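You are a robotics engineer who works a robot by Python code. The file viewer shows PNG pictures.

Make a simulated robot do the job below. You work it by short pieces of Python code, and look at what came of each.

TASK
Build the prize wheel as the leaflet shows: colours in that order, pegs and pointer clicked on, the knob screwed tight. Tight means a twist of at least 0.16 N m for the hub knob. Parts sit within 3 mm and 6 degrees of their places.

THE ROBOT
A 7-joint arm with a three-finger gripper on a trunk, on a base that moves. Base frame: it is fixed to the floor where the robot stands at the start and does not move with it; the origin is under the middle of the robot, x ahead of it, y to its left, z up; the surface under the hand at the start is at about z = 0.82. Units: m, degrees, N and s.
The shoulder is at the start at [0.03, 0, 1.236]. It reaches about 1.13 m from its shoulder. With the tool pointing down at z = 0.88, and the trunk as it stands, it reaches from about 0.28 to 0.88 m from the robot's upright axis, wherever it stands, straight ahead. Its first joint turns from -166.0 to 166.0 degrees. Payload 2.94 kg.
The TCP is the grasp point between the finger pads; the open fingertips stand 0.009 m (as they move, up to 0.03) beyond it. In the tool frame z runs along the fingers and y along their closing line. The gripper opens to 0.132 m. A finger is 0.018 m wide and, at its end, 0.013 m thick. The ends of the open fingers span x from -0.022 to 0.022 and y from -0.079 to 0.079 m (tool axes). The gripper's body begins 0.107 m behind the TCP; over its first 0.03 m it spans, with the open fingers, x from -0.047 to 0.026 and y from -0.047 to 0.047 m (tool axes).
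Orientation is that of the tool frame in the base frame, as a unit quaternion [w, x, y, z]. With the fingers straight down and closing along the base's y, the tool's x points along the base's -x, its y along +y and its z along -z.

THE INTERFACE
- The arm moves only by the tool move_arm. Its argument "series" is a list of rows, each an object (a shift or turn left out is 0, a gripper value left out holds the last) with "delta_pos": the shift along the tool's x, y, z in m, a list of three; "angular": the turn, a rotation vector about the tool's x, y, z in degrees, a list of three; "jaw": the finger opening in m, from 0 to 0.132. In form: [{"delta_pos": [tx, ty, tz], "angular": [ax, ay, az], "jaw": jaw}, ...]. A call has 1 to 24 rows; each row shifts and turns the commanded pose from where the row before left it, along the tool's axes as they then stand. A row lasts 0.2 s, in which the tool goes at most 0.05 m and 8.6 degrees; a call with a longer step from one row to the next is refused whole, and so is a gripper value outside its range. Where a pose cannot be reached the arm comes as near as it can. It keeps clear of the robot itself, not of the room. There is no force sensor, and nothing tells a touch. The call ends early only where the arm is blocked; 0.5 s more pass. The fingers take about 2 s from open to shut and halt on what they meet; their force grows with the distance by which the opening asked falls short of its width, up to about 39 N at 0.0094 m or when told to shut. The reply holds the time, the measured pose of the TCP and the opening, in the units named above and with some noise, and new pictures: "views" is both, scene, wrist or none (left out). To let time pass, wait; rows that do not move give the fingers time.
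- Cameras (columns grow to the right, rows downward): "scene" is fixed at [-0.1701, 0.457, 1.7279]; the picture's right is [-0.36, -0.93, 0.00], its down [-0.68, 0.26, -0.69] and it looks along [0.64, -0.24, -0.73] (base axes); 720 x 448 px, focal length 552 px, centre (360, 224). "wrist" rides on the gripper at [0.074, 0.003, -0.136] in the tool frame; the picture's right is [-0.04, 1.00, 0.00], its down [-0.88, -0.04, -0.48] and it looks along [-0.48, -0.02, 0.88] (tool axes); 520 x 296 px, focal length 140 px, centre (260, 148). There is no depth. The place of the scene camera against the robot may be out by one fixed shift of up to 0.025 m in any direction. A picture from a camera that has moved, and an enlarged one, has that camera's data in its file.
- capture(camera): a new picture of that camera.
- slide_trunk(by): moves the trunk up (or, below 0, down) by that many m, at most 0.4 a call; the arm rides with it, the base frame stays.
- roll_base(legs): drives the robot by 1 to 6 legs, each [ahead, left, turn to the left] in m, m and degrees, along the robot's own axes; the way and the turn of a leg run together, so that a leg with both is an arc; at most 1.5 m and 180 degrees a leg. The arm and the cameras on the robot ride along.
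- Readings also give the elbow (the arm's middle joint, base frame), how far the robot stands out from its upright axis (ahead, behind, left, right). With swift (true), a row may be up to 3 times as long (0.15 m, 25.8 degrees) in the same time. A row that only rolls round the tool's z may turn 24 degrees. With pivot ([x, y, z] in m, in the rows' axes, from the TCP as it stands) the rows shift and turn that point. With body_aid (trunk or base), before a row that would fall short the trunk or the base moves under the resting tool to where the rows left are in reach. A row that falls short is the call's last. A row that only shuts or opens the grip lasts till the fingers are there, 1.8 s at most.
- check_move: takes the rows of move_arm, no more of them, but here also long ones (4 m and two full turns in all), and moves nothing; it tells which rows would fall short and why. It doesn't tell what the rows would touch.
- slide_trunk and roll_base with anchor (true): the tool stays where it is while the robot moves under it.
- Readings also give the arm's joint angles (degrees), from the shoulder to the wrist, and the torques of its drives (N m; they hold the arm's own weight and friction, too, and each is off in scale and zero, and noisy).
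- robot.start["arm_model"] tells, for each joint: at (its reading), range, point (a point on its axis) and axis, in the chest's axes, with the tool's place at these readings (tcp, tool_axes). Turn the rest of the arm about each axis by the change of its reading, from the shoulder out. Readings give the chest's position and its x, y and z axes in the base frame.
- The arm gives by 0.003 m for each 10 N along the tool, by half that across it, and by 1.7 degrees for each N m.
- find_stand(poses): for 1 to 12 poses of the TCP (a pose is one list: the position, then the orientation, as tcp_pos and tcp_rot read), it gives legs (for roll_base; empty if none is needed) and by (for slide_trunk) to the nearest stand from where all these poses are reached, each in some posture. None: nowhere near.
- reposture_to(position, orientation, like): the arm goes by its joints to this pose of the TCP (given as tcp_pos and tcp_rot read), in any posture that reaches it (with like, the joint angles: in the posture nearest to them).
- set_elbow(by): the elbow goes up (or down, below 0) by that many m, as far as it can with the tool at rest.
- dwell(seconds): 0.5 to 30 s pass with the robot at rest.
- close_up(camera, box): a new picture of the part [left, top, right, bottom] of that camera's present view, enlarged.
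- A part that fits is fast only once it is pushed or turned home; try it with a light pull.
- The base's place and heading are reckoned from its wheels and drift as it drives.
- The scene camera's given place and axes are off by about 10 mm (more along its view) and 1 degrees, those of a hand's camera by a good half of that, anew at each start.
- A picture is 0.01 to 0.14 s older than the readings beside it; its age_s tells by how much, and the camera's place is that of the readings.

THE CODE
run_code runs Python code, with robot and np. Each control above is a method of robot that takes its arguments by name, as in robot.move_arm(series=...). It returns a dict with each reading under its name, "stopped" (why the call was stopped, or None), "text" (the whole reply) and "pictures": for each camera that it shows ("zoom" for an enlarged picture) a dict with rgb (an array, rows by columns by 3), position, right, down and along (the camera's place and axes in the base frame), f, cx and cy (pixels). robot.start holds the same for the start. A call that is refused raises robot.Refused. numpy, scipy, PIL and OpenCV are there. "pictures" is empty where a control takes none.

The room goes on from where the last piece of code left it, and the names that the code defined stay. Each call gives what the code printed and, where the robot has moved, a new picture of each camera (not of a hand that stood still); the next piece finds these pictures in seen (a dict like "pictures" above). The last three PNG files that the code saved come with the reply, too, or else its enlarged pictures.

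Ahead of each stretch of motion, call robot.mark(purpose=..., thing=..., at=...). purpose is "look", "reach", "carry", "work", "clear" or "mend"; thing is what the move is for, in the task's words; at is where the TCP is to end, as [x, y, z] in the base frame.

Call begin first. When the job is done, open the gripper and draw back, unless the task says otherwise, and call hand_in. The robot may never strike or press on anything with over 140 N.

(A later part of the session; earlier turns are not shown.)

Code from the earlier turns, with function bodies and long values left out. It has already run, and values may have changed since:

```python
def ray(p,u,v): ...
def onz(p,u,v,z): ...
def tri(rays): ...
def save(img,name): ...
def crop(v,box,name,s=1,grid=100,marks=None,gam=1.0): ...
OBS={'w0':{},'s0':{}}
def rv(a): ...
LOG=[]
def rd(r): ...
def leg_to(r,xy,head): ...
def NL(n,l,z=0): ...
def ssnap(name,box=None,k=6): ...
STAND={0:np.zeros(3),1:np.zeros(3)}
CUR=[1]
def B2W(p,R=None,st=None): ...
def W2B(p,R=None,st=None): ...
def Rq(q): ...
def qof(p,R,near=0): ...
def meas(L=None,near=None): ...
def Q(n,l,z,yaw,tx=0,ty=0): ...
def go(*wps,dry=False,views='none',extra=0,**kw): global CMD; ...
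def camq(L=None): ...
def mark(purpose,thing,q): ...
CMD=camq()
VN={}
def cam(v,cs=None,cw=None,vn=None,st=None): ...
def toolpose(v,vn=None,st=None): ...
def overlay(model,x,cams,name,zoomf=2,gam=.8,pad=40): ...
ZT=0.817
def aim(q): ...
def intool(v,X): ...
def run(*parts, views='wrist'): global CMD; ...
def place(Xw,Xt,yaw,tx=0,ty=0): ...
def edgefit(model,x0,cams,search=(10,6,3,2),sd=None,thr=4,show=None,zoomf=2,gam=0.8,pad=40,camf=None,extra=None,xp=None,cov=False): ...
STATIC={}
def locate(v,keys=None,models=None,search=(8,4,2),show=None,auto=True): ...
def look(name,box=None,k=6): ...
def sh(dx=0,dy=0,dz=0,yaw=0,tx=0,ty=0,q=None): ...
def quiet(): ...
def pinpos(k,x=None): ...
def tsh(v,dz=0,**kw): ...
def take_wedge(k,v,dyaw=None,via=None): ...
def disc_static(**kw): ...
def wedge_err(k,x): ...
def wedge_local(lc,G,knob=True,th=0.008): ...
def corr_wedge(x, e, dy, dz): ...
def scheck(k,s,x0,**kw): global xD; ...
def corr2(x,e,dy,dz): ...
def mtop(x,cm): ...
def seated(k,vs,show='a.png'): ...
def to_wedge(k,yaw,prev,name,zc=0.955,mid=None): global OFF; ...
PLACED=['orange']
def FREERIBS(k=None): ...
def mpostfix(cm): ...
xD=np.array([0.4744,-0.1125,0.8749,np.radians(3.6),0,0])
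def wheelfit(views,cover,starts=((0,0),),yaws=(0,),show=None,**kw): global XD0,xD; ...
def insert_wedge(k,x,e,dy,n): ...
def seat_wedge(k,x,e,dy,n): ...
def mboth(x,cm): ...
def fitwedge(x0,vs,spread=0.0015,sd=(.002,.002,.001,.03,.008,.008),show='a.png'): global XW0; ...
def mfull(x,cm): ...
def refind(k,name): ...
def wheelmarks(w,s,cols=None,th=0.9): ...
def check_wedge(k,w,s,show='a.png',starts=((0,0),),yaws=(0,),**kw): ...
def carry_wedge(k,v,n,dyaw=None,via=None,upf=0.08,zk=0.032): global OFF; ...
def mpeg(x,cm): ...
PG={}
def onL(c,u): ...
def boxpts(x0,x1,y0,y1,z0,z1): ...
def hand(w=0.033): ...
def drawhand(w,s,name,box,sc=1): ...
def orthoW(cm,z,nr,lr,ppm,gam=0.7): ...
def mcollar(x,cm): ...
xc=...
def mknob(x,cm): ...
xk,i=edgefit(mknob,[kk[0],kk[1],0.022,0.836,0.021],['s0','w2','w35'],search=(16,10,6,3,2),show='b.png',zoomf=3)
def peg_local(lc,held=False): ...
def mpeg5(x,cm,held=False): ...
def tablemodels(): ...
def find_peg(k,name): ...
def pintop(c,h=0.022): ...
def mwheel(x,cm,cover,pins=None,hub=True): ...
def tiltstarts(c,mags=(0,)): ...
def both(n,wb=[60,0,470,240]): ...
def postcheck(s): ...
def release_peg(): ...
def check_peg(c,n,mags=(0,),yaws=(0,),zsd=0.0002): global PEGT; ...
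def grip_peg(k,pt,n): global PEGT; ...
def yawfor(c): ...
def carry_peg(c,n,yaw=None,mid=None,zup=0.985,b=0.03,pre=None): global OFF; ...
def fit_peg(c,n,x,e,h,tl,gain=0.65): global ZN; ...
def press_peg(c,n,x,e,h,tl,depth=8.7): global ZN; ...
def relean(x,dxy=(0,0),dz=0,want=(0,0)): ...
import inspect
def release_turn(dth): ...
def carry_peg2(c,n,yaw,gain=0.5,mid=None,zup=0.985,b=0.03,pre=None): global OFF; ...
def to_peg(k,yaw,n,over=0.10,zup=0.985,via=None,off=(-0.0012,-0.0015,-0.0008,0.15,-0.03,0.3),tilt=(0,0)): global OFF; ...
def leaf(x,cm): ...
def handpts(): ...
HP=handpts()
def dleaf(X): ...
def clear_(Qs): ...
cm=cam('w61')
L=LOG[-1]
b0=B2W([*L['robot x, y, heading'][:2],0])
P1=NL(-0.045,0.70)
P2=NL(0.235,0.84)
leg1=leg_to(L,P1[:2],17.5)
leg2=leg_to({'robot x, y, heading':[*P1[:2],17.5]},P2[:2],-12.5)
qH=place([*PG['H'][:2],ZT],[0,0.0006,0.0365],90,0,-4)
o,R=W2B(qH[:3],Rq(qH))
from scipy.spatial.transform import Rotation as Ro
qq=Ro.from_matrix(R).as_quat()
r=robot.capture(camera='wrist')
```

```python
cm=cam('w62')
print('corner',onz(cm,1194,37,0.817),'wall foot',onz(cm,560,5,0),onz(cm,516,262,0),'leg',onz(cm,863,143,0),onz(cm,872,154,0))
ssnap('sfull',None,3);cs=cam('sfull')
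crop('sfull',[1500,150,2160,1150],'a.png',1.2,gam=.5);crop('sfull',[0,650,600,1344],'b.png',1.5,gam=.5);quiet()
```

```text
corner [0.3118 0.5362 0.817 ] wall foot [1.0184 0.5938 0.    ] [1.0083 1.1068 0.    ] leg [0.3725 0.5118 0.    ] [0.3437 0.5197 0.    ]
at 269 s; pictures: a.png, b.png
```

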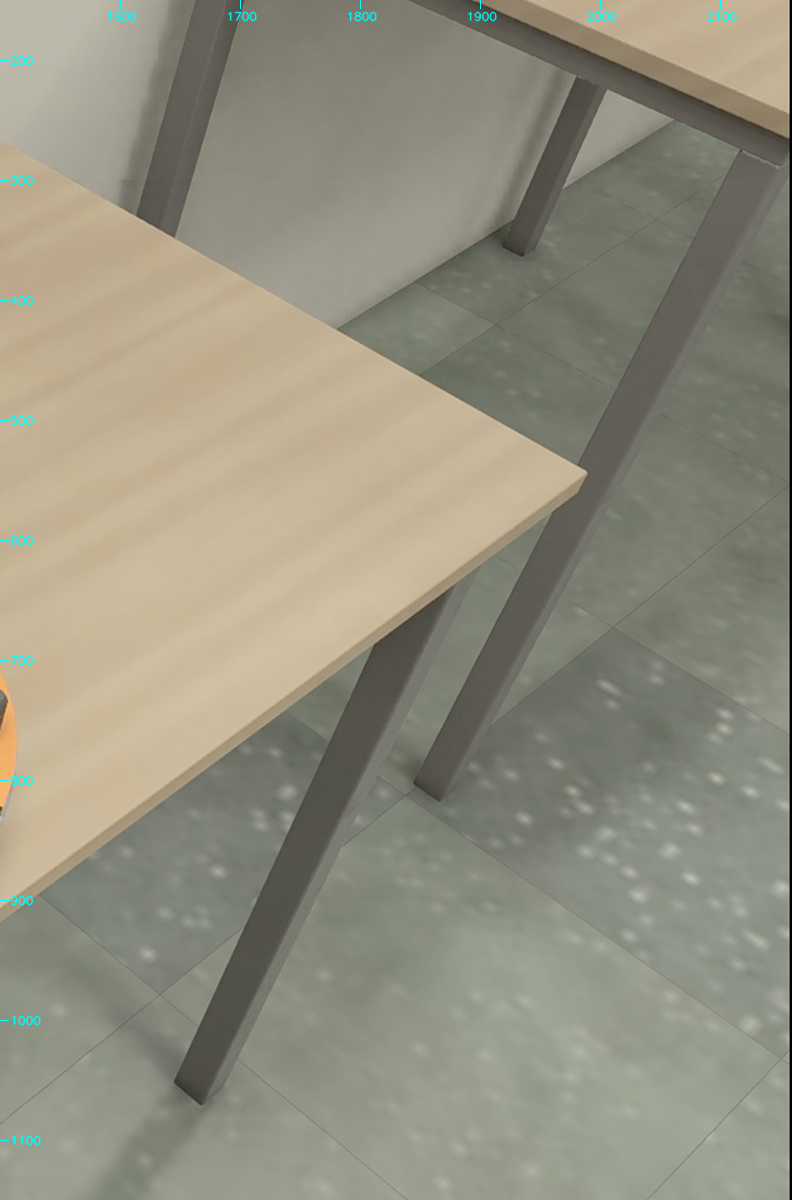

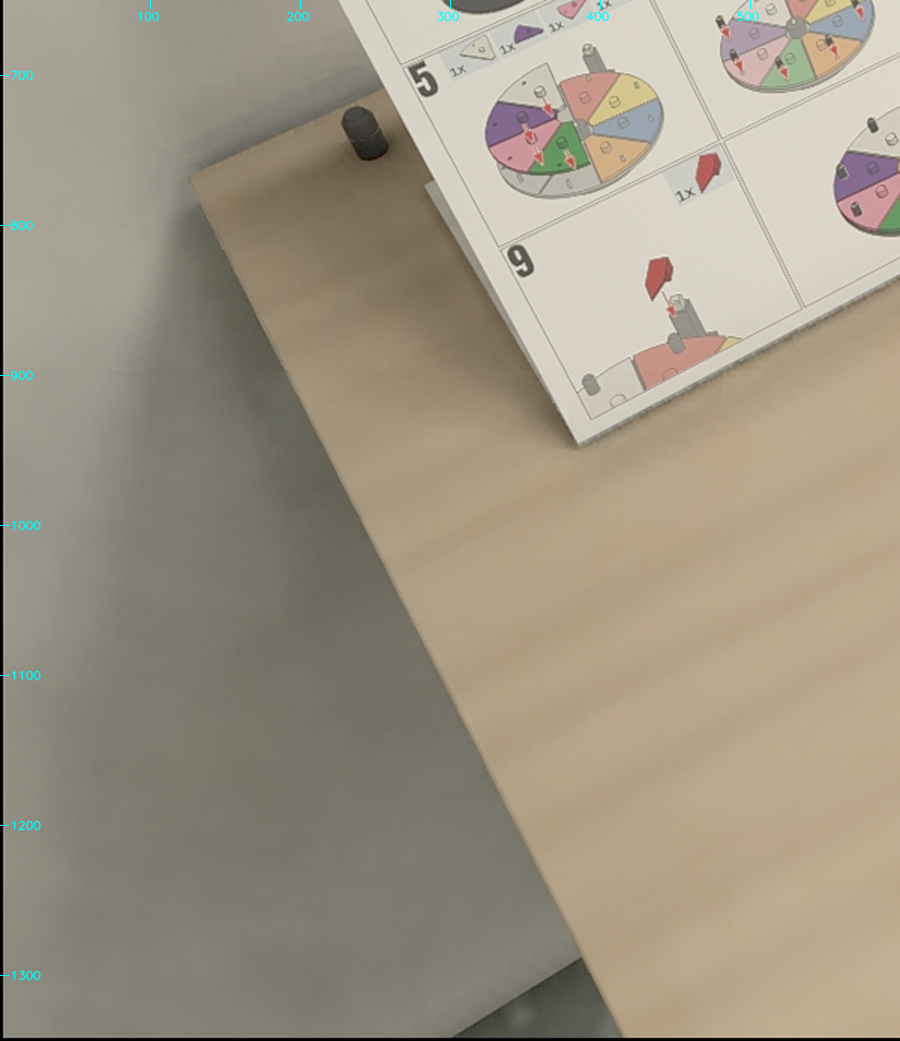

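```python
for nm,(u,v,z) in dict(wallL1=(302,1340,0),wallL2=(387,1288,0),wallR1=(1782,423,0),wallR2=(2060,250,0),tblBL=(127,768,ZT),tblL=(415,1340,ZT),tblFR=(1988,542,ZT),legR=(1645,1053,0),legR2=(1668,1071,0),tblB=(255,710,ZT)).items():
    print(nm,onz(cs,u,v,z))
x,i=edgefit(mpeg5,[*PG['H'],0,0],['sfull'],search=(6,3,2),sd=[.003,.003,1e-5,1e-5,1e-5],show='a.png',zoomf=6,pad=40,gam=.6);print(x,i)
```

```text
wallL1 [1.0181 0.6631 0.    ]
wallL2 [1.0175 0.5718 0.    ]
wallR1 [ 1.0202 -1.9008  0.    ]
wallR2 [ 1.0224 -2.8051  0.    ]
tblBL [1.0061 0.5224 0.817 ]
tblL [0.4786 0.523  0.817 ]
tblFR [ 0.3134 -0.7746  0.817 ]
legR [ 0.3741 -0.719   0.    ]
legR2 [ 0.3418 -0.7209  0.    ]
tblB [1.0069 0.4298 0.817 ]
[ 0.9698  0.447   0.817   0.     -0.    ] edges 46/46 med|r| 0.18
at 269 s; pictures: a.png
```

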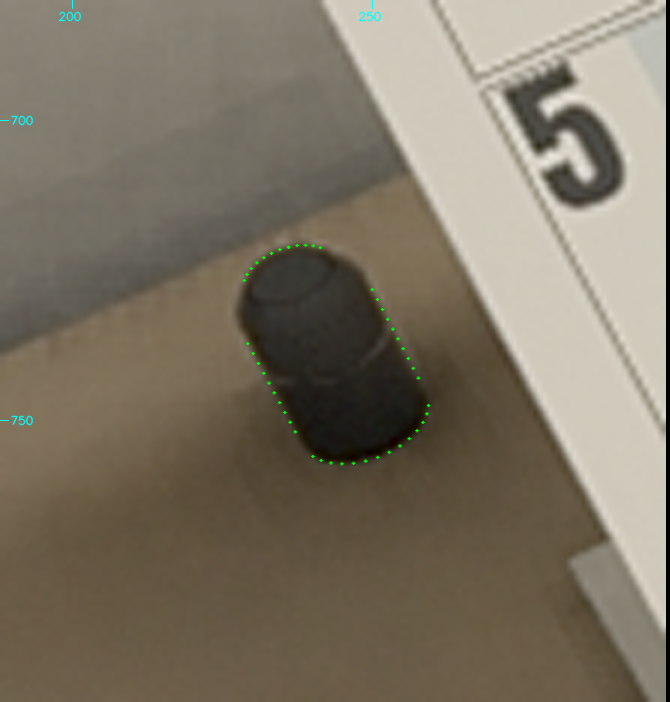

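```python
STAND[2]=np.array([0.0016,-0.013,0.0])
P2=NL(0.235,0.845);leg2=leg_to(LOG[-1],P2[:2],-12.5);print(leg2)
mark('reach','peg',qH)
r=rd(robot.roll_base(legs=[leg2]));print(r['text'])
STAND[3]=STAND[2].copy();CUR[0]=3
r=robot.capture(camera='wrist');LOG[-1]['cam']={a:b for a,b in r['pictures']['wrist'].items() if a!='rgb'}
print(camq());LOG[-1]['cmd']=camq()
look('w63',None,3);ssnap('s63',[0,100,260,448],3)
crop('w63',[0,0,1560,888],'a.png',1.1,gam=.55)
```

```text
[0.23841920884191917, 0.21295023099554738, -29.5]
time: 271.4
tcp_pos: [0.4831, 0.857, 1.0]
tcp_rot: [0.003, 0.805, -0.593, -0.003]
width: 0.0305
joint angles: [-11.3, 7.5, 35.4, 104.3, -0.1, 32.9, -108.5]
joint torques: [-0.04, -20.88, -17.4, -7.94, -0.16, 0.18, 0.03]
elbow: [0.2191, 0.8622, 1.5944]
trunk travel left (down, up): [-0.303, 0.237]
robot x, y, heading: [-0.0214, 0.8744, -12.7]
stands out: [0.558, 0.302, 0.278, 0.27]
chest position: [-0.0138, 0.8764, 1.2383]
chest axes: [[0.9755, -0.22, -0.0058], [0.2199, 0.9755, -0.0028], [0.0062, 0.0015, 1.0]]
[ 0.7188  0.6605  1.0002 89.8438 -0.0102  0.528 ]
at 271 s; pictures: scene, wrist, a.png
```

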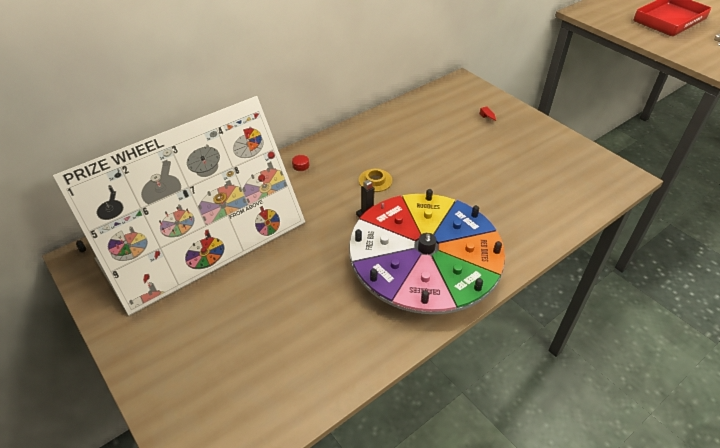

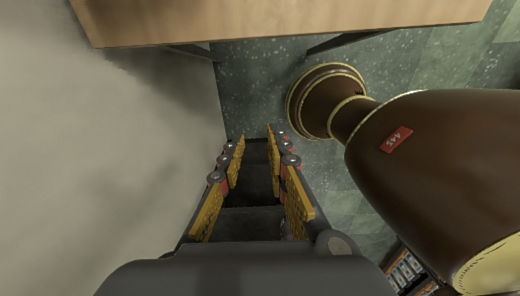

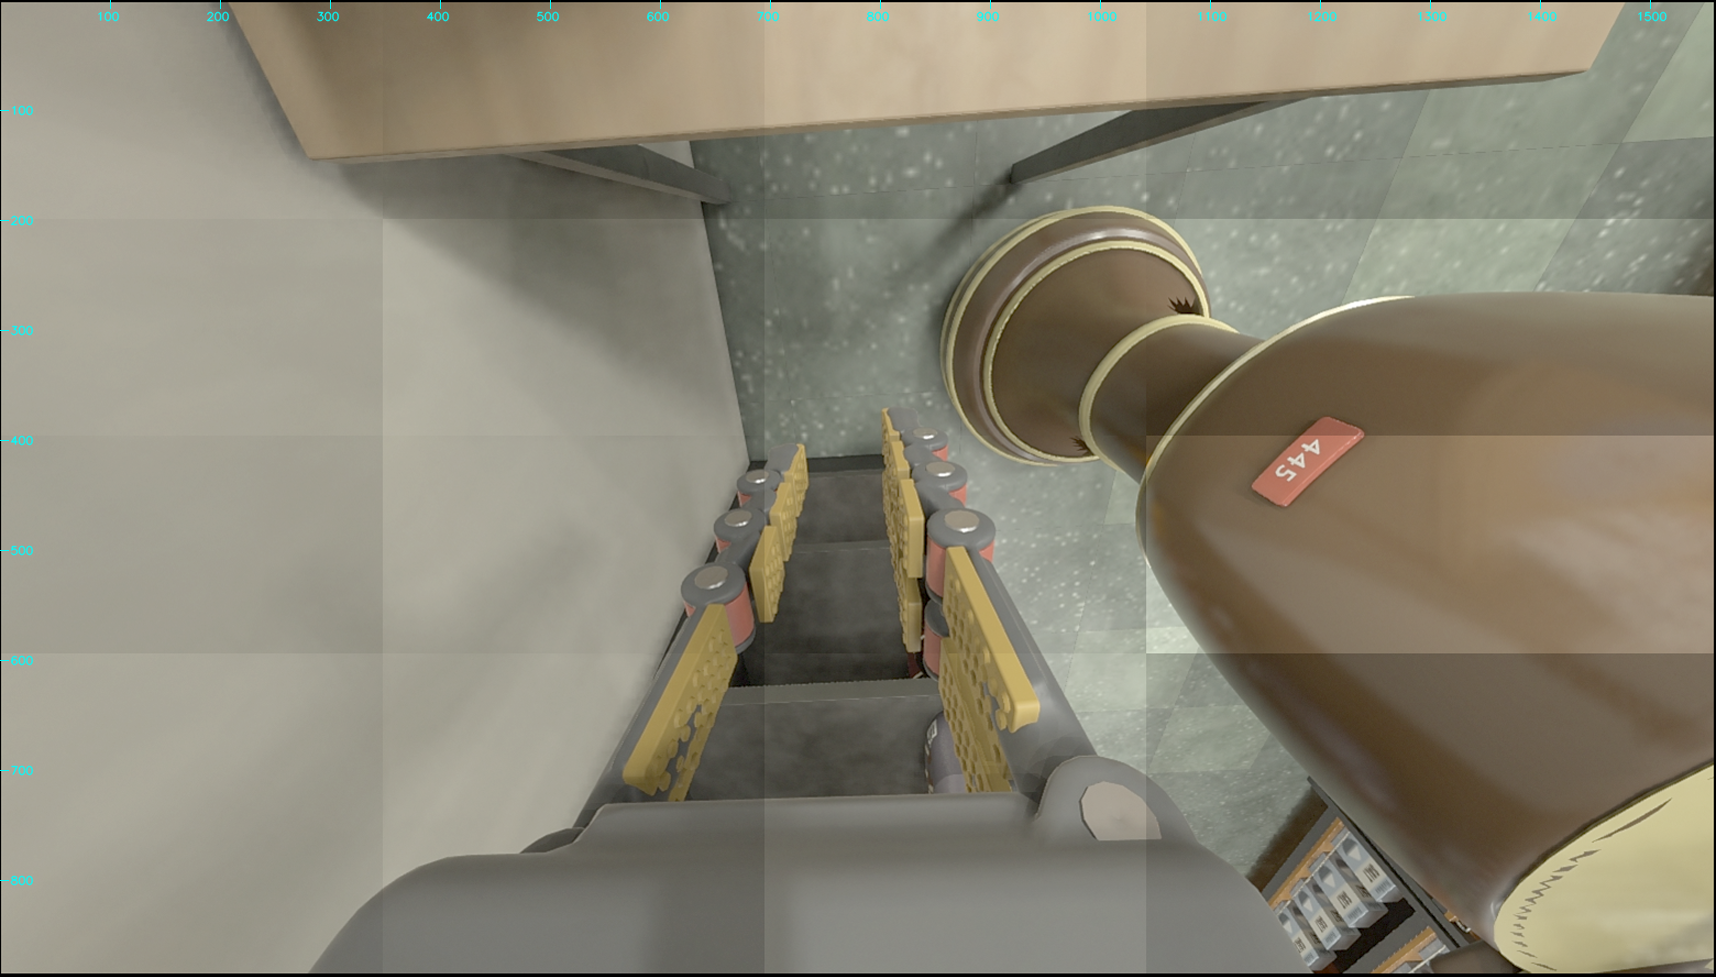

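```python
def ln(a,b,n=30): return np.linspace(np.array(a,float),np.array(b,float),n)
def mtab(x,cm): return [ln([1.0,x[0],ZT],[0.5,x[0],ZT]),ln([x[1],0.515,ZT],[x[1],0.46,ZT],10),ln([x[1],-0.1,ZT],[x[1],-0.75,ZT]),ln([x[2],0.25,ZT],[x[2],0.05,ZT]),ln([x[2],-0.3,ZT],[x[2],-0.75,ZT])]
xt,i=edgefit(mtab,[0.5228,1.0065,0.3134],['sfull'],search=(4,2),thr=2);print(xt,i)
def mt2(x,cm): return [ln([1.0,xt[0],ZT],[0.32,xt[0],ZT],40),ln([xt[1],0.515,ZT],[xt[1],0.44,ZT],15),ln([xt[2],0.515,ZT],[xt[2],0.48,ZT],15)]
cm=cam('w63');print(onz(cm,281,141,ZT),onz(cm,1443,63,ZT))
A=np.array([onz(cm,281,141,ZT),onz(cm,1443,63,ZT)])[:,:2];B=np.array([[xt[1],xt[0]],[xt[2],xt[0]]])
th=np.arctan2(*(B[0]-B[1])[::-1])-np.arctan2(*(A[0]-A[1])[::-1]);Rz=rv([0,0,th])[:2,:2]
s0=np.r_[B.mean(0)-Rz@(A.mean(0)-STAND[3][:2]),th];print(s0)
s,i=edgefit(mt2,s0,[],search=(3,2),sd=[.005,.005,.01],camf=lambda s:[cam('w63',st=np.array(s))],thr=3,show='a.png',zoomf=2,gam=.5);print(s,i,np.degrees(s[2]))
```

```text
[0.5233 1.0079 0.312 ] edges 101/130 med|r| 0.38
[1.0095 0.5274 0.817 ] [0.3161 0.5234 0.817 ]
[-0.0043 -0.0113 -0.0058]
[-0.0053 -0.0114 -0.0073] edges 59/70 med|r| 0.14 -0.4163632383757379
at 271 s; pictures: a.png
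```

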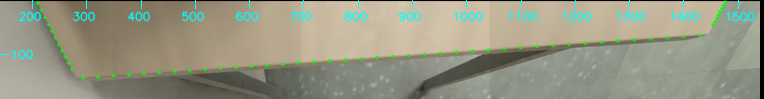

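```python
STAND[3]=np.array(s)
def basepose(L,st):
    x,y,h=L['robot x, y, heading'];p,R=B2W([x,y,0],rv([0,0,np.radians(h)]),st);return p,R
La=[L for L in LOG if 'robot x, y, heading' in L and L['time']<263.5][-1]
pa,Ra=basepose(La,1);pb,Rb=basepose(LOG[-1],3);print(pa,pb)
CMD0=CMD.copy()
CMD=qof(pb+Rb@Ra.T@(CMD0[:3]-pa),Rb@Ra.T@Rq(CMD0),near=90);print(CMD,camq(),meas())
def clear_(Qs): return np.round([(dleaf(q[:3]+HP@Rq(q).T).min()*1e3,(1.018-(q[:3]+HP@Rq(q).T)[:,0].max())*1e3) for q in Qs]).T
for tx,ty in((-6,-6),(-8,-6),(-8,-7),(-5,-5)):
    qH=place([*PG['H'][:2],ZT],[-0.002,0.0006,0.037],90,tx,ty);print(tx,ty,qH,clear_([qH,qH+[0,0,0.03,0,0,0],qH+[-0.005,0.02,0.035,0,0,0],qH+[-0.01,0.07,0.04,0,0,0]]))
```

```text
[ 0.0845 -0.3115  0.    ] [0.2421 0.8275 0.    ]
[ 0.7165  0.6614  1.     89.3836  0.      0.    ] [ 0.7168  0.6568  1.0002 89.4274 -0.0063  0.5281] [ 0.7171  0.6565  1.     89.4156  0.0778  0.48  ]
-6 -6 [ 0.9665  0.449   0.8539 90.     -6.     -6.    ] [[15. 22. 27. 28.]
 [ 8.  8. 13. 18.]]
-8 -6 [ 0.9665  0.4502  0.8538 90.     -8.     -6.    ] [[20. 24. 33. 28.]
 [ 8.  8. 13. 18.]]
-8 -7 [ 0.9658  0.4502  0.8537 90.     -8.     -7.    ] [[16. 22. 29. 25.]
 [ 8.  8. 13. 18.]]
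-5 -5 [ 0.9671  0.4483  0.8539 90.     -5.     -5.    ] [[16. 24. 26. 31.]
 [ 8.  8. 13. 18.]]
at 271 s; pictures: none, as the robot has not moved
```

```python
qH=place([*PG['H'][:2],ZT],[-0.002,0.0019,0.038],90,-7,-5.5)
OFF=np.array([0.0003,-0.004,-0.001,0.05,0.0,0.5])
wp=[dict(q=aim(qH+[-0.012,0.14,0.055,0,0,0]),b=0.06),dict(q=aim(qH+[-0.002,0.003,0.028,0,0,0]),v=0.1)]
Qs=go(*wp,dict(q=aim(qH)),dry=True);print(clear_(Qs))
mark('reach','peg',qH)
run(wp)
look('w64',[60,0,470,240]);ssnap('s64',[0,100,160,290])
crop('w64',[360,0,2820,1440],'b.png',0.6,gam=.6)
x,i=edgefit(mpeg5,[*PG['H'],0,0],['w64'],search=(24,12,6,3,2),sd=[.006,.006,.003,1e-5,1e-5],show='a.png',zoomf=4,pad=60,gam=.6);print(x-np.r_[PG['H'],0,0],i,intool('w64',x[:3]))
```

```text
16 rows: every row is in reach
[[193. 185. 164. 133. 105.  88.  79.  68.  58.  48.  38.  32.  33.  35.  33.  21.  20.]
 [254. 246. 223. 186. 148. 108.  67.  38.  26.  19.  15.  14.  13.  11.  10.   8.   7.]]
t 274.8 rows 15 cmd [ 0.9657  0.4567  0.884  89.95   -7.     -6.    ] 
  meas-cmd [ 0.27 -4.81  0.03  0.09  0.09  0.68] cam-cmd [-0.71 -4.23 -1.21  0.21 -0.06  0.49] w 0.0305 
  j [-4.5, 52.2, 22.4, 56.6, -5.9, 40.4, -111.9] tq [-0.74, -36.89, -21.89, -11.48, -0.23, -0.31, 0.0] trunk [-0.303, 0.237]
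[ 0.001  -0.0014  0.0005  0.      0.    ] edges 42/46 med|r| 0.19 [-0.0013  0.0005  0.0658]
at 275 s; pictures: scene, wrist, b.png, a.png
```

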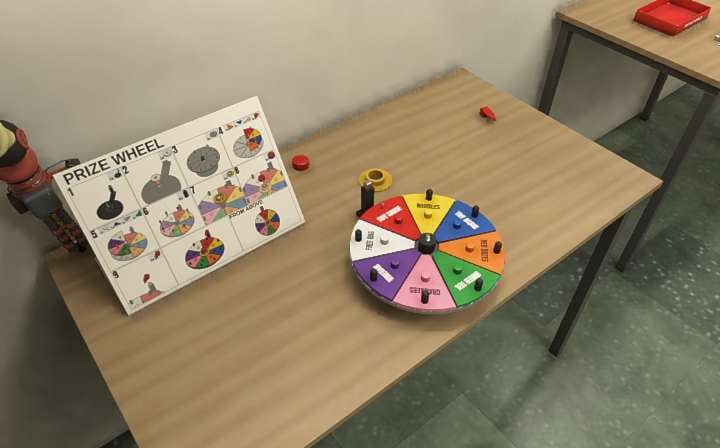

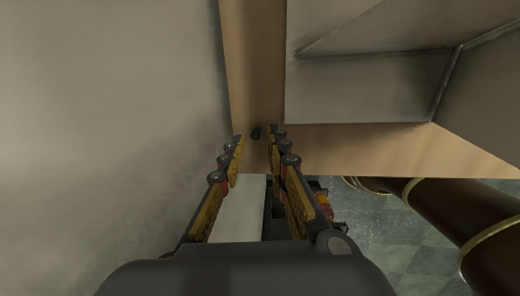

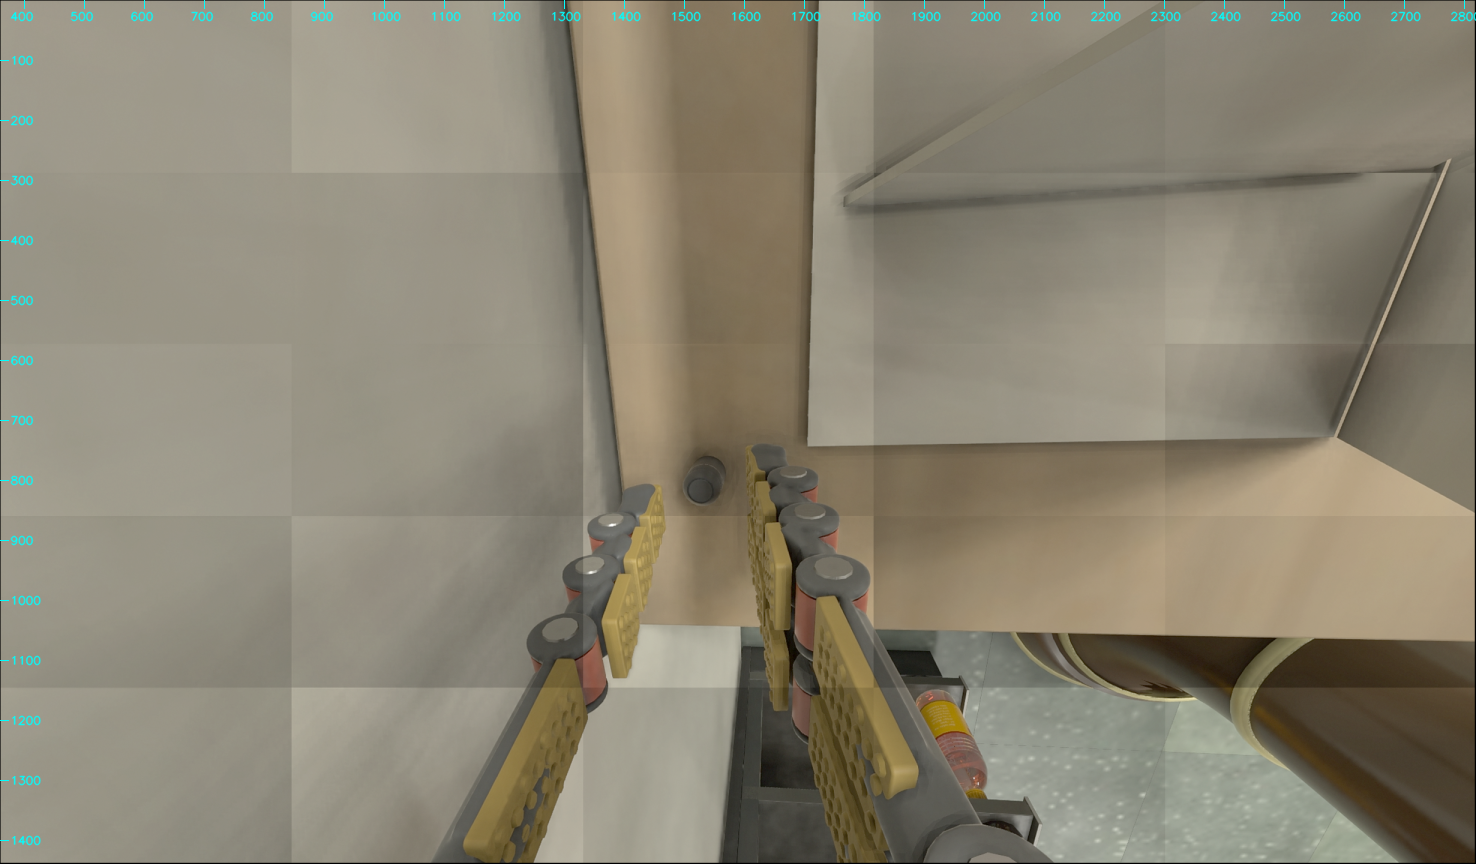

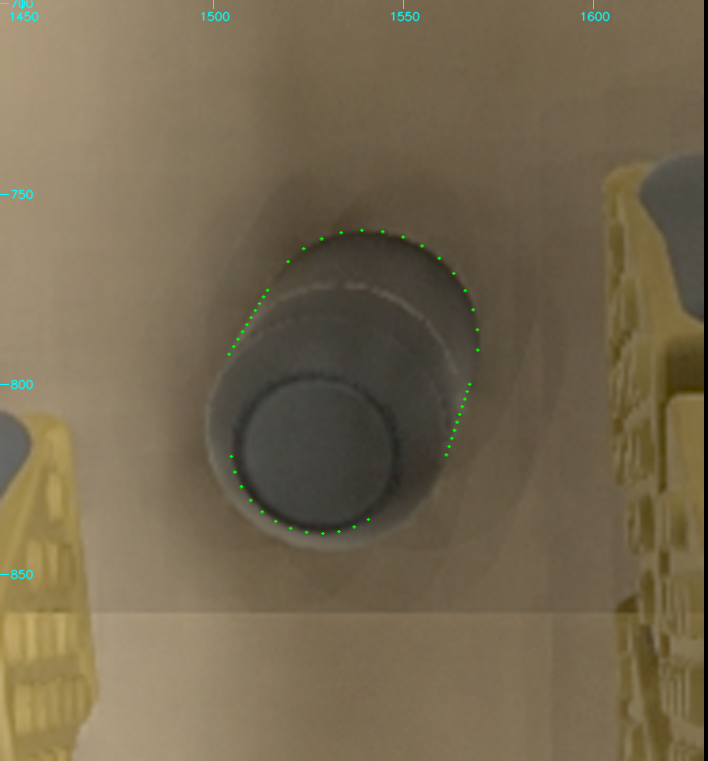

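```python
pt=intool('w64',x[:3]-[0,0,x[2]-ZT]);d=pt-np.array([-0.002,0.0019,0.0383])
g=CMD.copy();g[:3]+=Rq(CMD)@d
mark('reach','peg',g)
run([dict(q=g,v=0.07)])
look('w65',[60,0,470,240]);ssnap('s65',[0,100,160,290])
def mfoot(x,cm): return [ln([0.929+x[0],0.43,0.8205],[0.929+x[0],0.33,0.8205],20)]
x,i=edgefit(mpeg5,[*PG['H'],0,0],['w65'],search=(24,12,6,3,2),sd=[.006,.006,1e-5,1e-5,1e-5],show='a.png',zoomf=4,pad=60,gam=.6);pt=intool('w65',x[:3]);print(x-np.r_[PG['H'],0,0],i,pt)
crop('s65',[200,1150,700,1650],'b.png',1.6,gam=.6)
```

```text
t 275.9 rows 3 cmd [ 0.97    0.4527  0.8565 89.95   -7.     -6.    ] 
  meas-cmd [-0.47 -4.83 -0.7  -0.07 -0.1   0.55] cam-cmd [-1.57 -5.43 -1.02  0.2  -0.14  0.47] w 0.0305 
  j [-4.3, 55.6, 22.2, 54.3, -6.1, 39.5, -111.8] tq [0.05, -37.31, -21.91, -11.49, -0.21, -0.34, 0.1] trunk [-0.303, 0.237]
[ 0.0008 -0.0018  0.     -0.     -0.    ] edges 44/46 med|r| 0.31 [-0.0029  0.0016  0.0385]
at 276 s; pictures: scene, wrist, a.png, b.png
```

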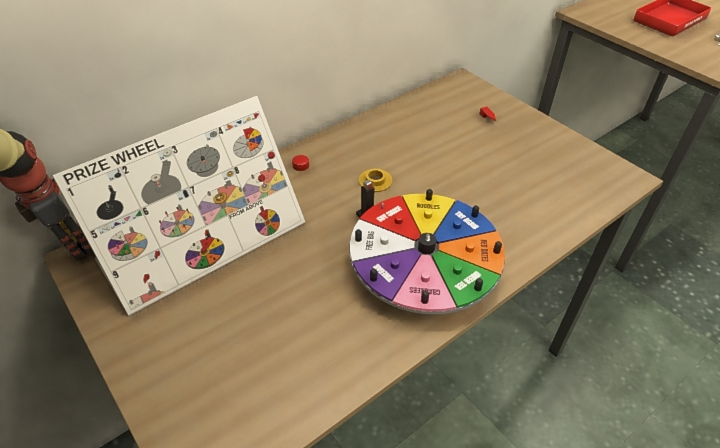

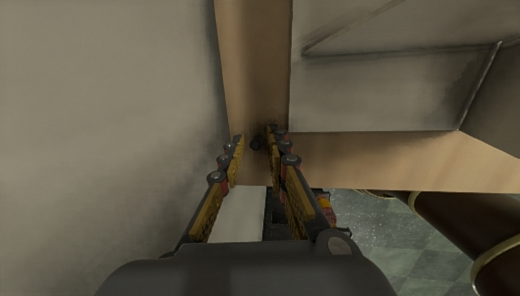

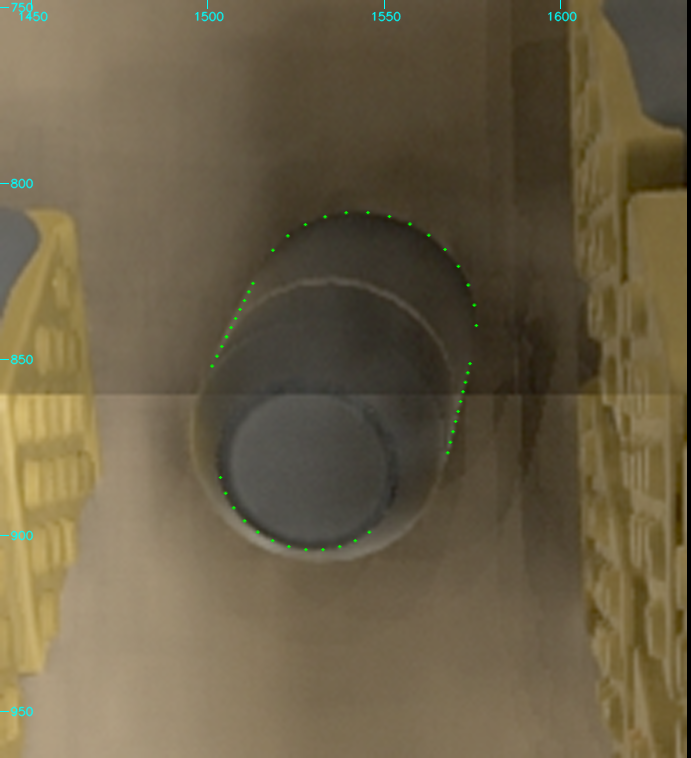

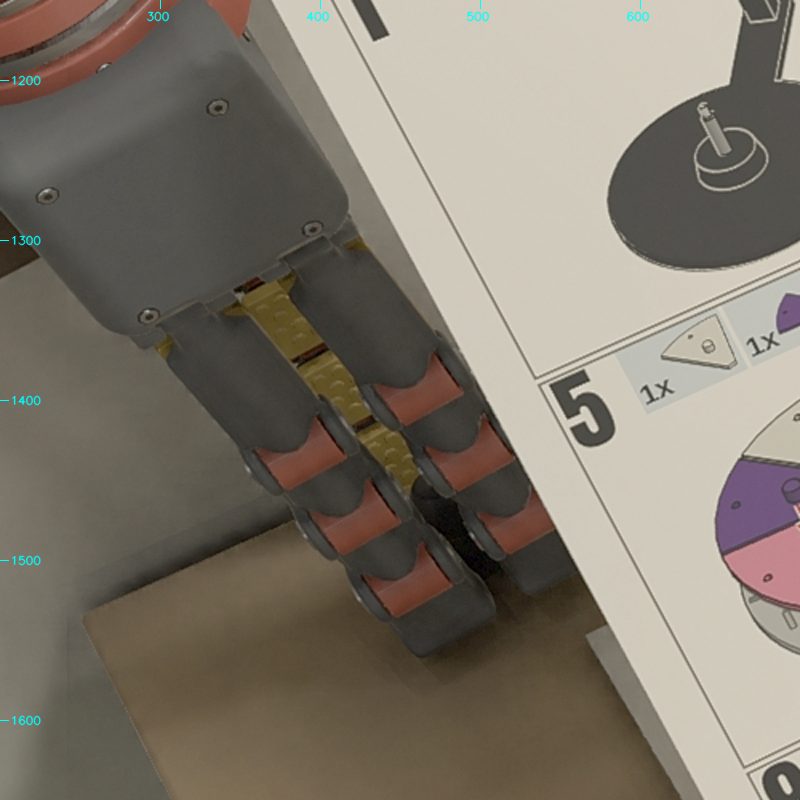

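```python
g=CMD.copy();g[:3]+=Rq(CMD)@np.array([-0.0006,0,0.0011])
mark('reach','peg',g)
run([dict(q=g,jaw=0.022)],0.004)
w='w65g';look(w,[60,0,470,240]);STATIC.pop('g_H',None);o,R=toolpose(w)
for t0 in ((0,0),(0,-5),(-7,-5)):
    x,i=edgefit(lambda x,cm:mpeg5(x,cm,True),[*(PG['H']+[0.0008,-0.0018,0]),*np.radians(t0)],[w],search=(8,4,2),sd=[.003,.003,3e-4,.1,.1],show='b.png',zoomf=4,pad=50,gam=.6)
    P_=(R.T@(x[:3]-o),R.T@rv([x[3],x[4],0])[:,2]);print(t0,x[:3],np.degrees(x[3:]).round(1),'in tool',(P_[0]*1e3).round(2),np.degrees(P_[1][:2]).round(1),i)
```

```text
t 277.0 rows 2 cmd [ 0.9701  0.4531  0.8553 89.95   -7.     -6.    ] 
  meas-cmd [-0.5  -4.69 -1.25  0.09 -0.    0.61] cam-cmd [-1.28 -3.55 -2.28  0.22 -0.16  0.47] w 0.0144 
  j [-4.4, 55.7, 22.2, 54.3, -6.2, 39.4, -111.6] tq [0.24, -36.94, -21.96, -11.69, -0.07, -0.3, 0.06] trunk [-0.303, 0.237]
(0, 0) [0.9722 0.4433 0.817 ] [-8.9 -5.7] in tool [ 1.7   0.17 36.71] [-1.7  0.1] edges 14/26 med|r| 0.14
(0, -5) [0.9709 0.4445 0.817 ] [-5.9 -2.6] in tool [ 0.55  1.43 36.44] [ 1.3 -3. ] edges 13/26 med|r| 0.09
(-7, -5) [0.9718 0.4428 0.817 ] [-13.   -7.8] in tool [ 2.26  0.5  36.75] [-5.8  2.2] edges 11/26 med|r| 0.28
at 277 s; pictures: scene, wrist, b.png
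```

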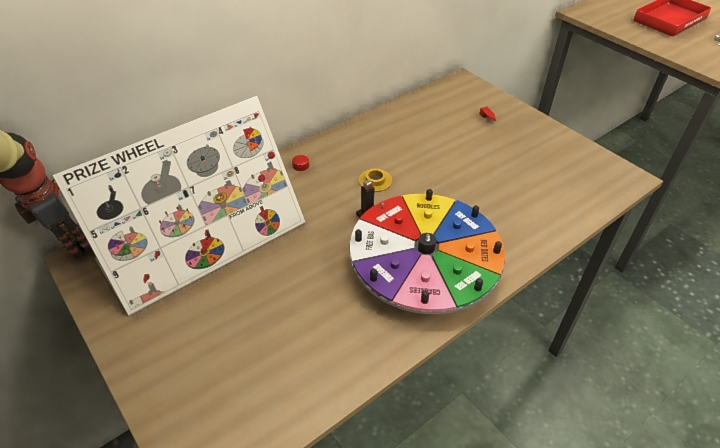

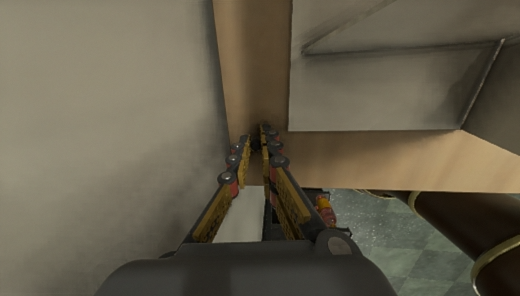

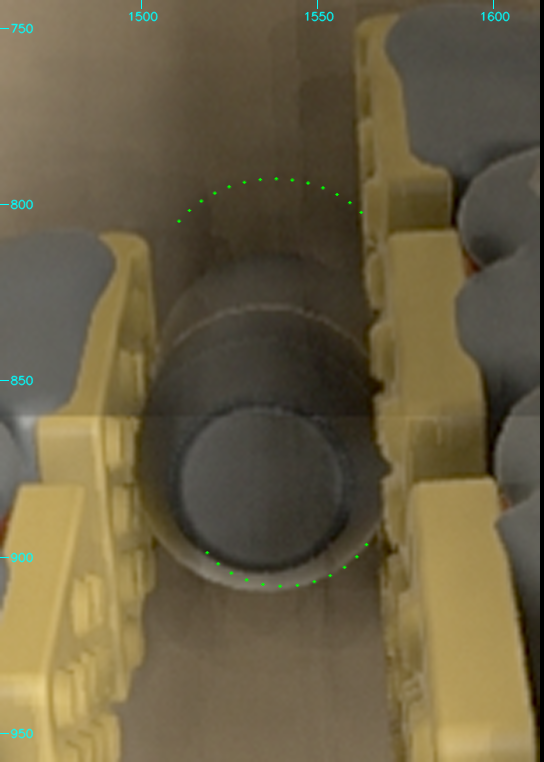

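```python
pb,Rb=basepose(LOG[-1],3);hb=np.degrees(np.arctan2(Rb[1,0],Rb[0,0]));print(pb,hb)
qT=Q(*(pb+Rb@[0.52,0.19,0])[:2],0.99,139+hb,0,0)
wp=[dict(q=sh(-3,4,35),v=0.08,b=0.02),dict(q=sh(-16,150,62),v=0.15,b=0.06),dict(q=qT)]
Qs=go(*wp,dry=True);print(clear_(Qs))
mark('carry','peg',Q(*pintop('red')[:2],0.93,139))
run(wp)
w='w66';look(w,[200,90,320,200]);o,R=toolpose(w)
for t0 in (0,4,8):
    ax=R@np.array([np.sin(np.radians(t0)),0,-np.cos(np.radians(t0))]);x0=np.r_[o+R@[-0.0022,0.0004,0.0368],-ax[1],ax[0]]
    x,i=edgefit(lambda x,cm:mpeg5(x,cm,True),x0,[w],search=(5,3,2),sd=[.003,.003,3e-4,.1,.1],show='b.png',zoomf=4,pad=50,gam=.6)
    P_=(R.T@(x[:3]-o),R.T@rv([x[3],x[4],0])[:,2]);print(t0,'in tool',(P_[0]*1e3).round(2),np.degrees(P_[1][:2]).round(1),i)
```

```text
[0.2422 0.8255 0.    ] -30.530265196568024
14 rows: every row is in reach
[[ 22.  22.  26.  30.  34.  32.  44.  62.  81. 102. 123. 149. 178. 197. 204.]
 [  5.   6.   7.   9.  11.  14.  16.  22.  34.  59.  92. 123. 153. 172. 179.]]
t 280.3 rows 14 cmd [  0.7866   0.725    0.99   108.4697   0.       0.    ] 
  meas-cmd [ 1.35 -4.78 -2.5  -0.05 -0.08  0.4 ] cam-cmd [ 0.24 -3.99 -2.55  0.04 -0.16  0.41] w 0.0144 
  j [-20.4, 14.7, 34.0, 95.9, -0.1, 35.5, -118.4] tq [-0.05, -23.97, -18.68, -8.9, 0.08, 0.13, -0.04] trunk [-0.303, 0.237]
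0 in tool [-3.32  0.34 36.8 ] [ 6.5 -0.3] edges 21/26 med|r| 0.14
4 in tool [-3.31  0.34 36.79] [ 6.3 -0.4] edges 20/26 med|r| 0.13
8 in tool [-3.44  0.32 36.79] [10.1 -0.4] edges 26/26 med|r| 0.12
at 280 s; pictures: scene, wrist, b.png
```

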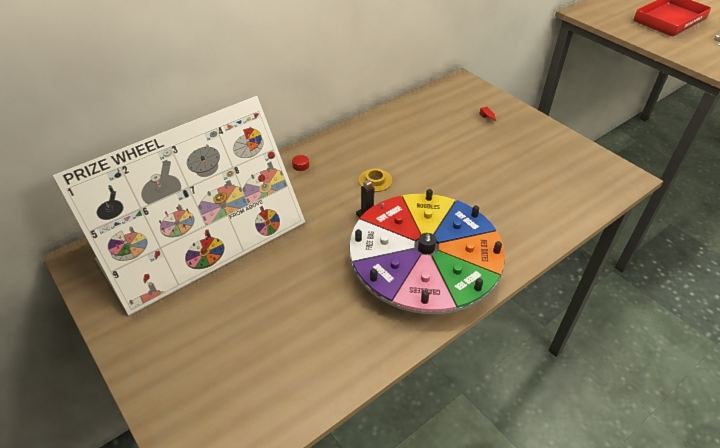

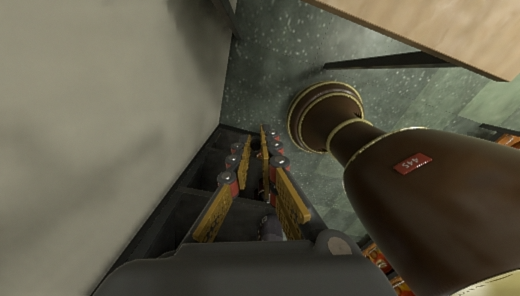

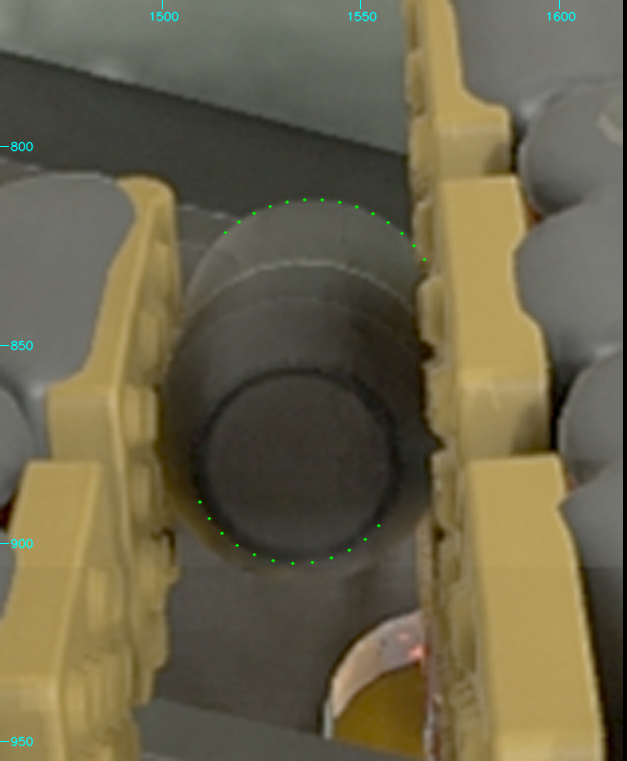

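```python
PEGT=P_
hd=17.41-np.degrees(STAND[3][2])
P1=W2B([-0.05,0.70,0]);P0=W2B([0.076,-0.30,0])
legA=leg_to(LOG[-1],P1[:2],hd);legB=leg_to({'robot x, y, heading':[*P1[:2],hd]},P0[:2],hd);print(legA,legB)
La=LOG[-1];CMD0=CMD.copy()
mark('carry','peg',Q(*pintop('red')[:2],0.93,139))
r=rd(robot.roll_base(legs=[legA,legB]));print(r['text'])
STAND[4]=STAND[3].copy();CUR[0]=4
r=robot.capture(camera='wrist');LOG[-1]['cam']={a:b for a,b in r['pictures']['wrist'].items() if a!='rgb'}
print(camq());LOG[-1]['cmd']=camq()
look('w67',[0,0,520,240]);ssnap('s67',[280,100,520,320]);wheelfit(['s67'],PLACED,yaws=(-3,0,3))
overlay(lambda x,cm:mwheel(xD,cm,PLACED)+mcollar(xc,cm)+mknob(xk,cm),0,['w67'],'a.png')
```

```text
[-0.25191341175493515, -0.20035094089349886, 30.526363238375737] [0.1260681017254913, -0.9999914168268301, 0.0]
time: 287.5
tcp_pos: [0.5951, 0.1207, 0.9884]
tcp_rot: [0.003, 0.978, -0.207, -0.002]
width: 0.0144
joint angles: [-20.4, 14.7, 34.0, 96.0, -0.1, 35.5, -118.4]
joint torques: [-0.8, -23.89, -17.44, -9.13, -0.1, 0.01, 0.04]
elbow: [0.3757, -0.051, 1.5711]
trunk travel left (down, up): [-0.303, 0.237]
robot x, y, heading: [0.1448, -0.2089, 17.3]
stands out: [0.604, 0.284, 0.277, 0.27]
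chest position: [0.1525, -0.2077, 1.2372]
chest axes: [[0.9545, 0.2983, -0.0044], [-0.2983, 0.9545, -0.0021], [0.0036, 0.0033, 1.0]]
[  0.5967  -0.0781   0.9872 138.4899  -0.2035   0.3894]
wheel [ 0.4751 -0.1128  0.8748] yaw,tilt [ 0.36 -0.01  0.04] edges 203/205 med|r| 0.14
at 288 s; pictures: scene, wrist, a.png
```

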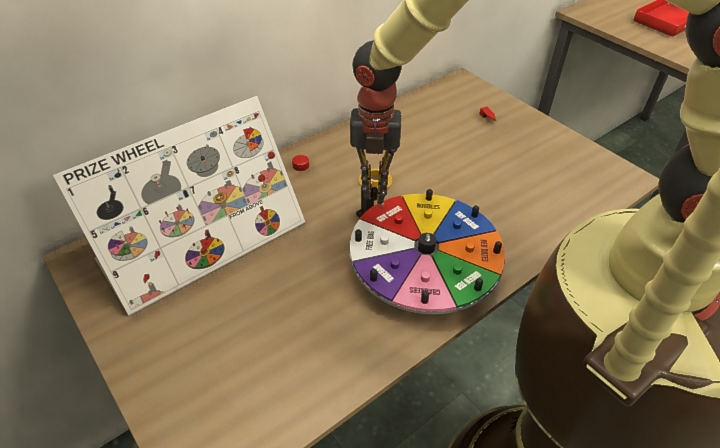

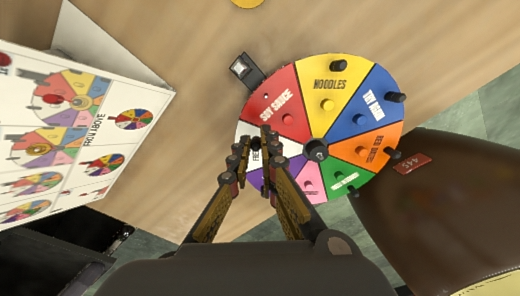

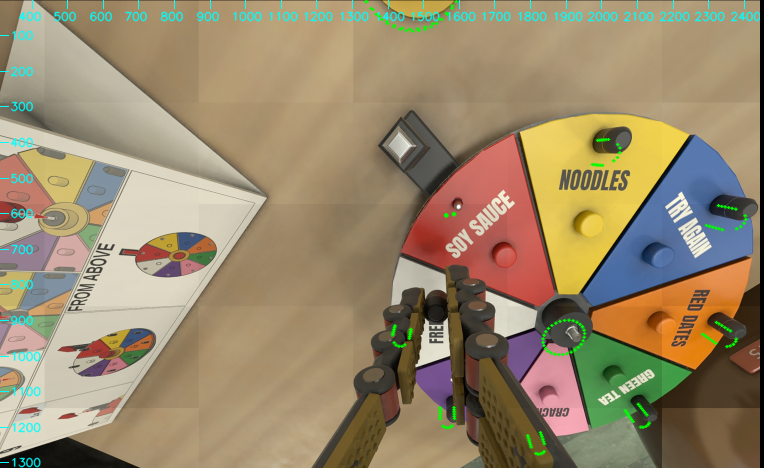

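```python
cm=cam('w67')
A=onz(cm,1497,582,0.897);B=pintop('red');print(A,B,B-A)
s0=STAND[4]+np.r_[(B-A)[:2],0]
mdl=lambda x,cm:mwheel(xD,cm,PLACED)+mcollar(xc,cm)
s,i=edgefit(mdl,s0,[],search=(16,8,4,2),sd=[.005,.005,.01],camf=lambda s:[cam('w67',st=np.array(s))],thr=3,show='a.png',zoomf=2,gam=.7);print(s,i,np.degrees(s[2]))
STAND[4]=np.array(s)
pins=list(range(8));STATIC['disc']=lambda cm,x=xD.copy():mwheel(x,cm,PLACED)
print(wheelmarks('w67','s67'));A=locate('w67',models=['disc','collar'],auto=False,search=(5,3,2),show='b.png')
pa,Ra=basepose(La,3);pb,Rb=basepose(LOG[-1],4);print(pb,np.degrees(np.arctan2(Rb[1,0],Rb[0,0])))
print(qof(pb+Rb@Ra.T@(CMD0[:3]-pa),Rb@Ra.T@Rq(CMD0),near=139),camq(),A)
```

```text
[ 0.6356 -0.1024  0.897 ] [ 0.617  -0.1119  0.8967] [-0.0186 -0.0096 -0.0003]
[-0.0259 -0.0232 -0.0025] edges 32/347 med|r| 0.93 -0.1441503529280062
0
w67 0 pts rms 0.00 edges 35/347 med|r| 0.85 sd [0.27 0.36 0.25 1.1  0.94 0.78] 
   corr [ 0.19 -0.03 -0.55] [ 0.004  0.012 -0.027] actual-cmd [-20.19  -8.88  -0.53   0.25   0.     0.01]
[ 0.0491 -0.266   0.    ] -0.2580523111202895
[  0.5699  -0.0784   0.99   138.7419   0.       0.    ] [  0.5763  -0.087    0.9872 138.7621  -0.2054   0.3885] [  0.5765  -0.087    0.9867 138.7352  -0.2013   0.4003]
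at 288 s; pictures: a.png, b.png
```

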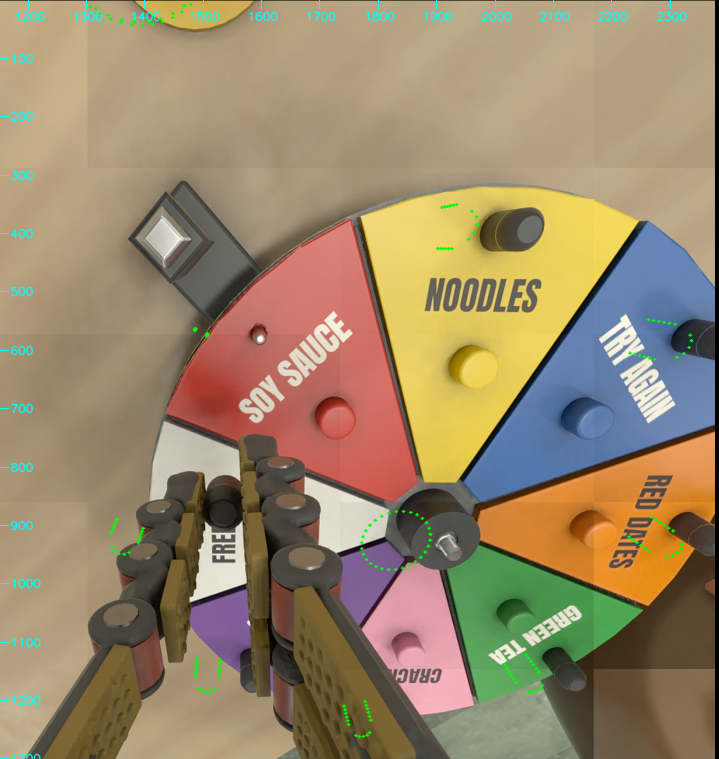

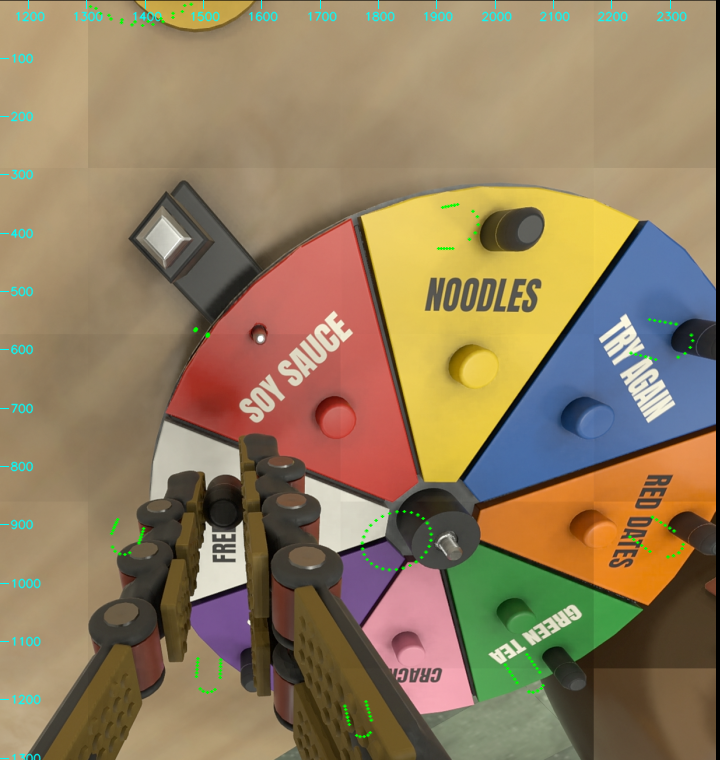

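```python
STAND[4]=STAND[3].copy();VN.pop('w67',None);OBS['w67']={}
cm=cam('w67')
A=onz(cm,1597,580,0.897);B=pintop('red');print(A,B,B-A)
s0=STAND[4]+np.r_[(B-A)[:2],0]
s,i=edgefit(mdl,s0,[],search=(16,8,4,2),sd=[.005,.005,.01],camf=lambda s:[cam('w67',st=np.array(s))],thr=3,zoomf=2,gam=.7);print(s,i,np.degrees(s[2]))
STAND[4]=np.array(s)
print(wheelmarks('w67','s67'));A=locate('w67',models=['disc','collar'],auto=False,search=(5,3,2),show='b.png')
pa,Ra=basepose(La,3);pb,Rb=basepose(LOG[-1],4);print(pb,np.degrees(np.arctan2(Rb[1,0],Rb[0,0])))
print(qof(pb+Rb@Ra.T@(CMD0[:3]-pa),Rb@Ra.T@Rq(CMD0),near=139),camq(),A)
```

```text
[ 0.6182 -0.1209  0.897 ] [ 0.617  -0.1119  0.8967] [-0.0012  0.0089 -0.0003]
[-0.0068 -0.0017 -0.0082] edges 116/347 med|r| 0.46 -0.4693913164211922
17
w67 17 pts rms 0.18 edges 152/347 med|r| 0.46 sd [0.1  0.15 0.1  0.54 0.38 0.21] 
   corr [ 0.96 -0.43  0.64] [-0.03   0.022 -0.112] actual-cmd [-0.56  8.79  0.63 -0.16 -0.03  0.02]
[ 0.0669 -0.245   0.    ] -0.5832932746134785
[  0.5887  -0.0603   0.99   138.4167   0.       0.    ] [  0.5951  -0.0689   0.9872 138.4369  -0.2032   0.3896] [  0.5961  -0.0693   0.9878 138.3249  -0.2324   0.4119]
at 288 s; pictures: b.png
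```

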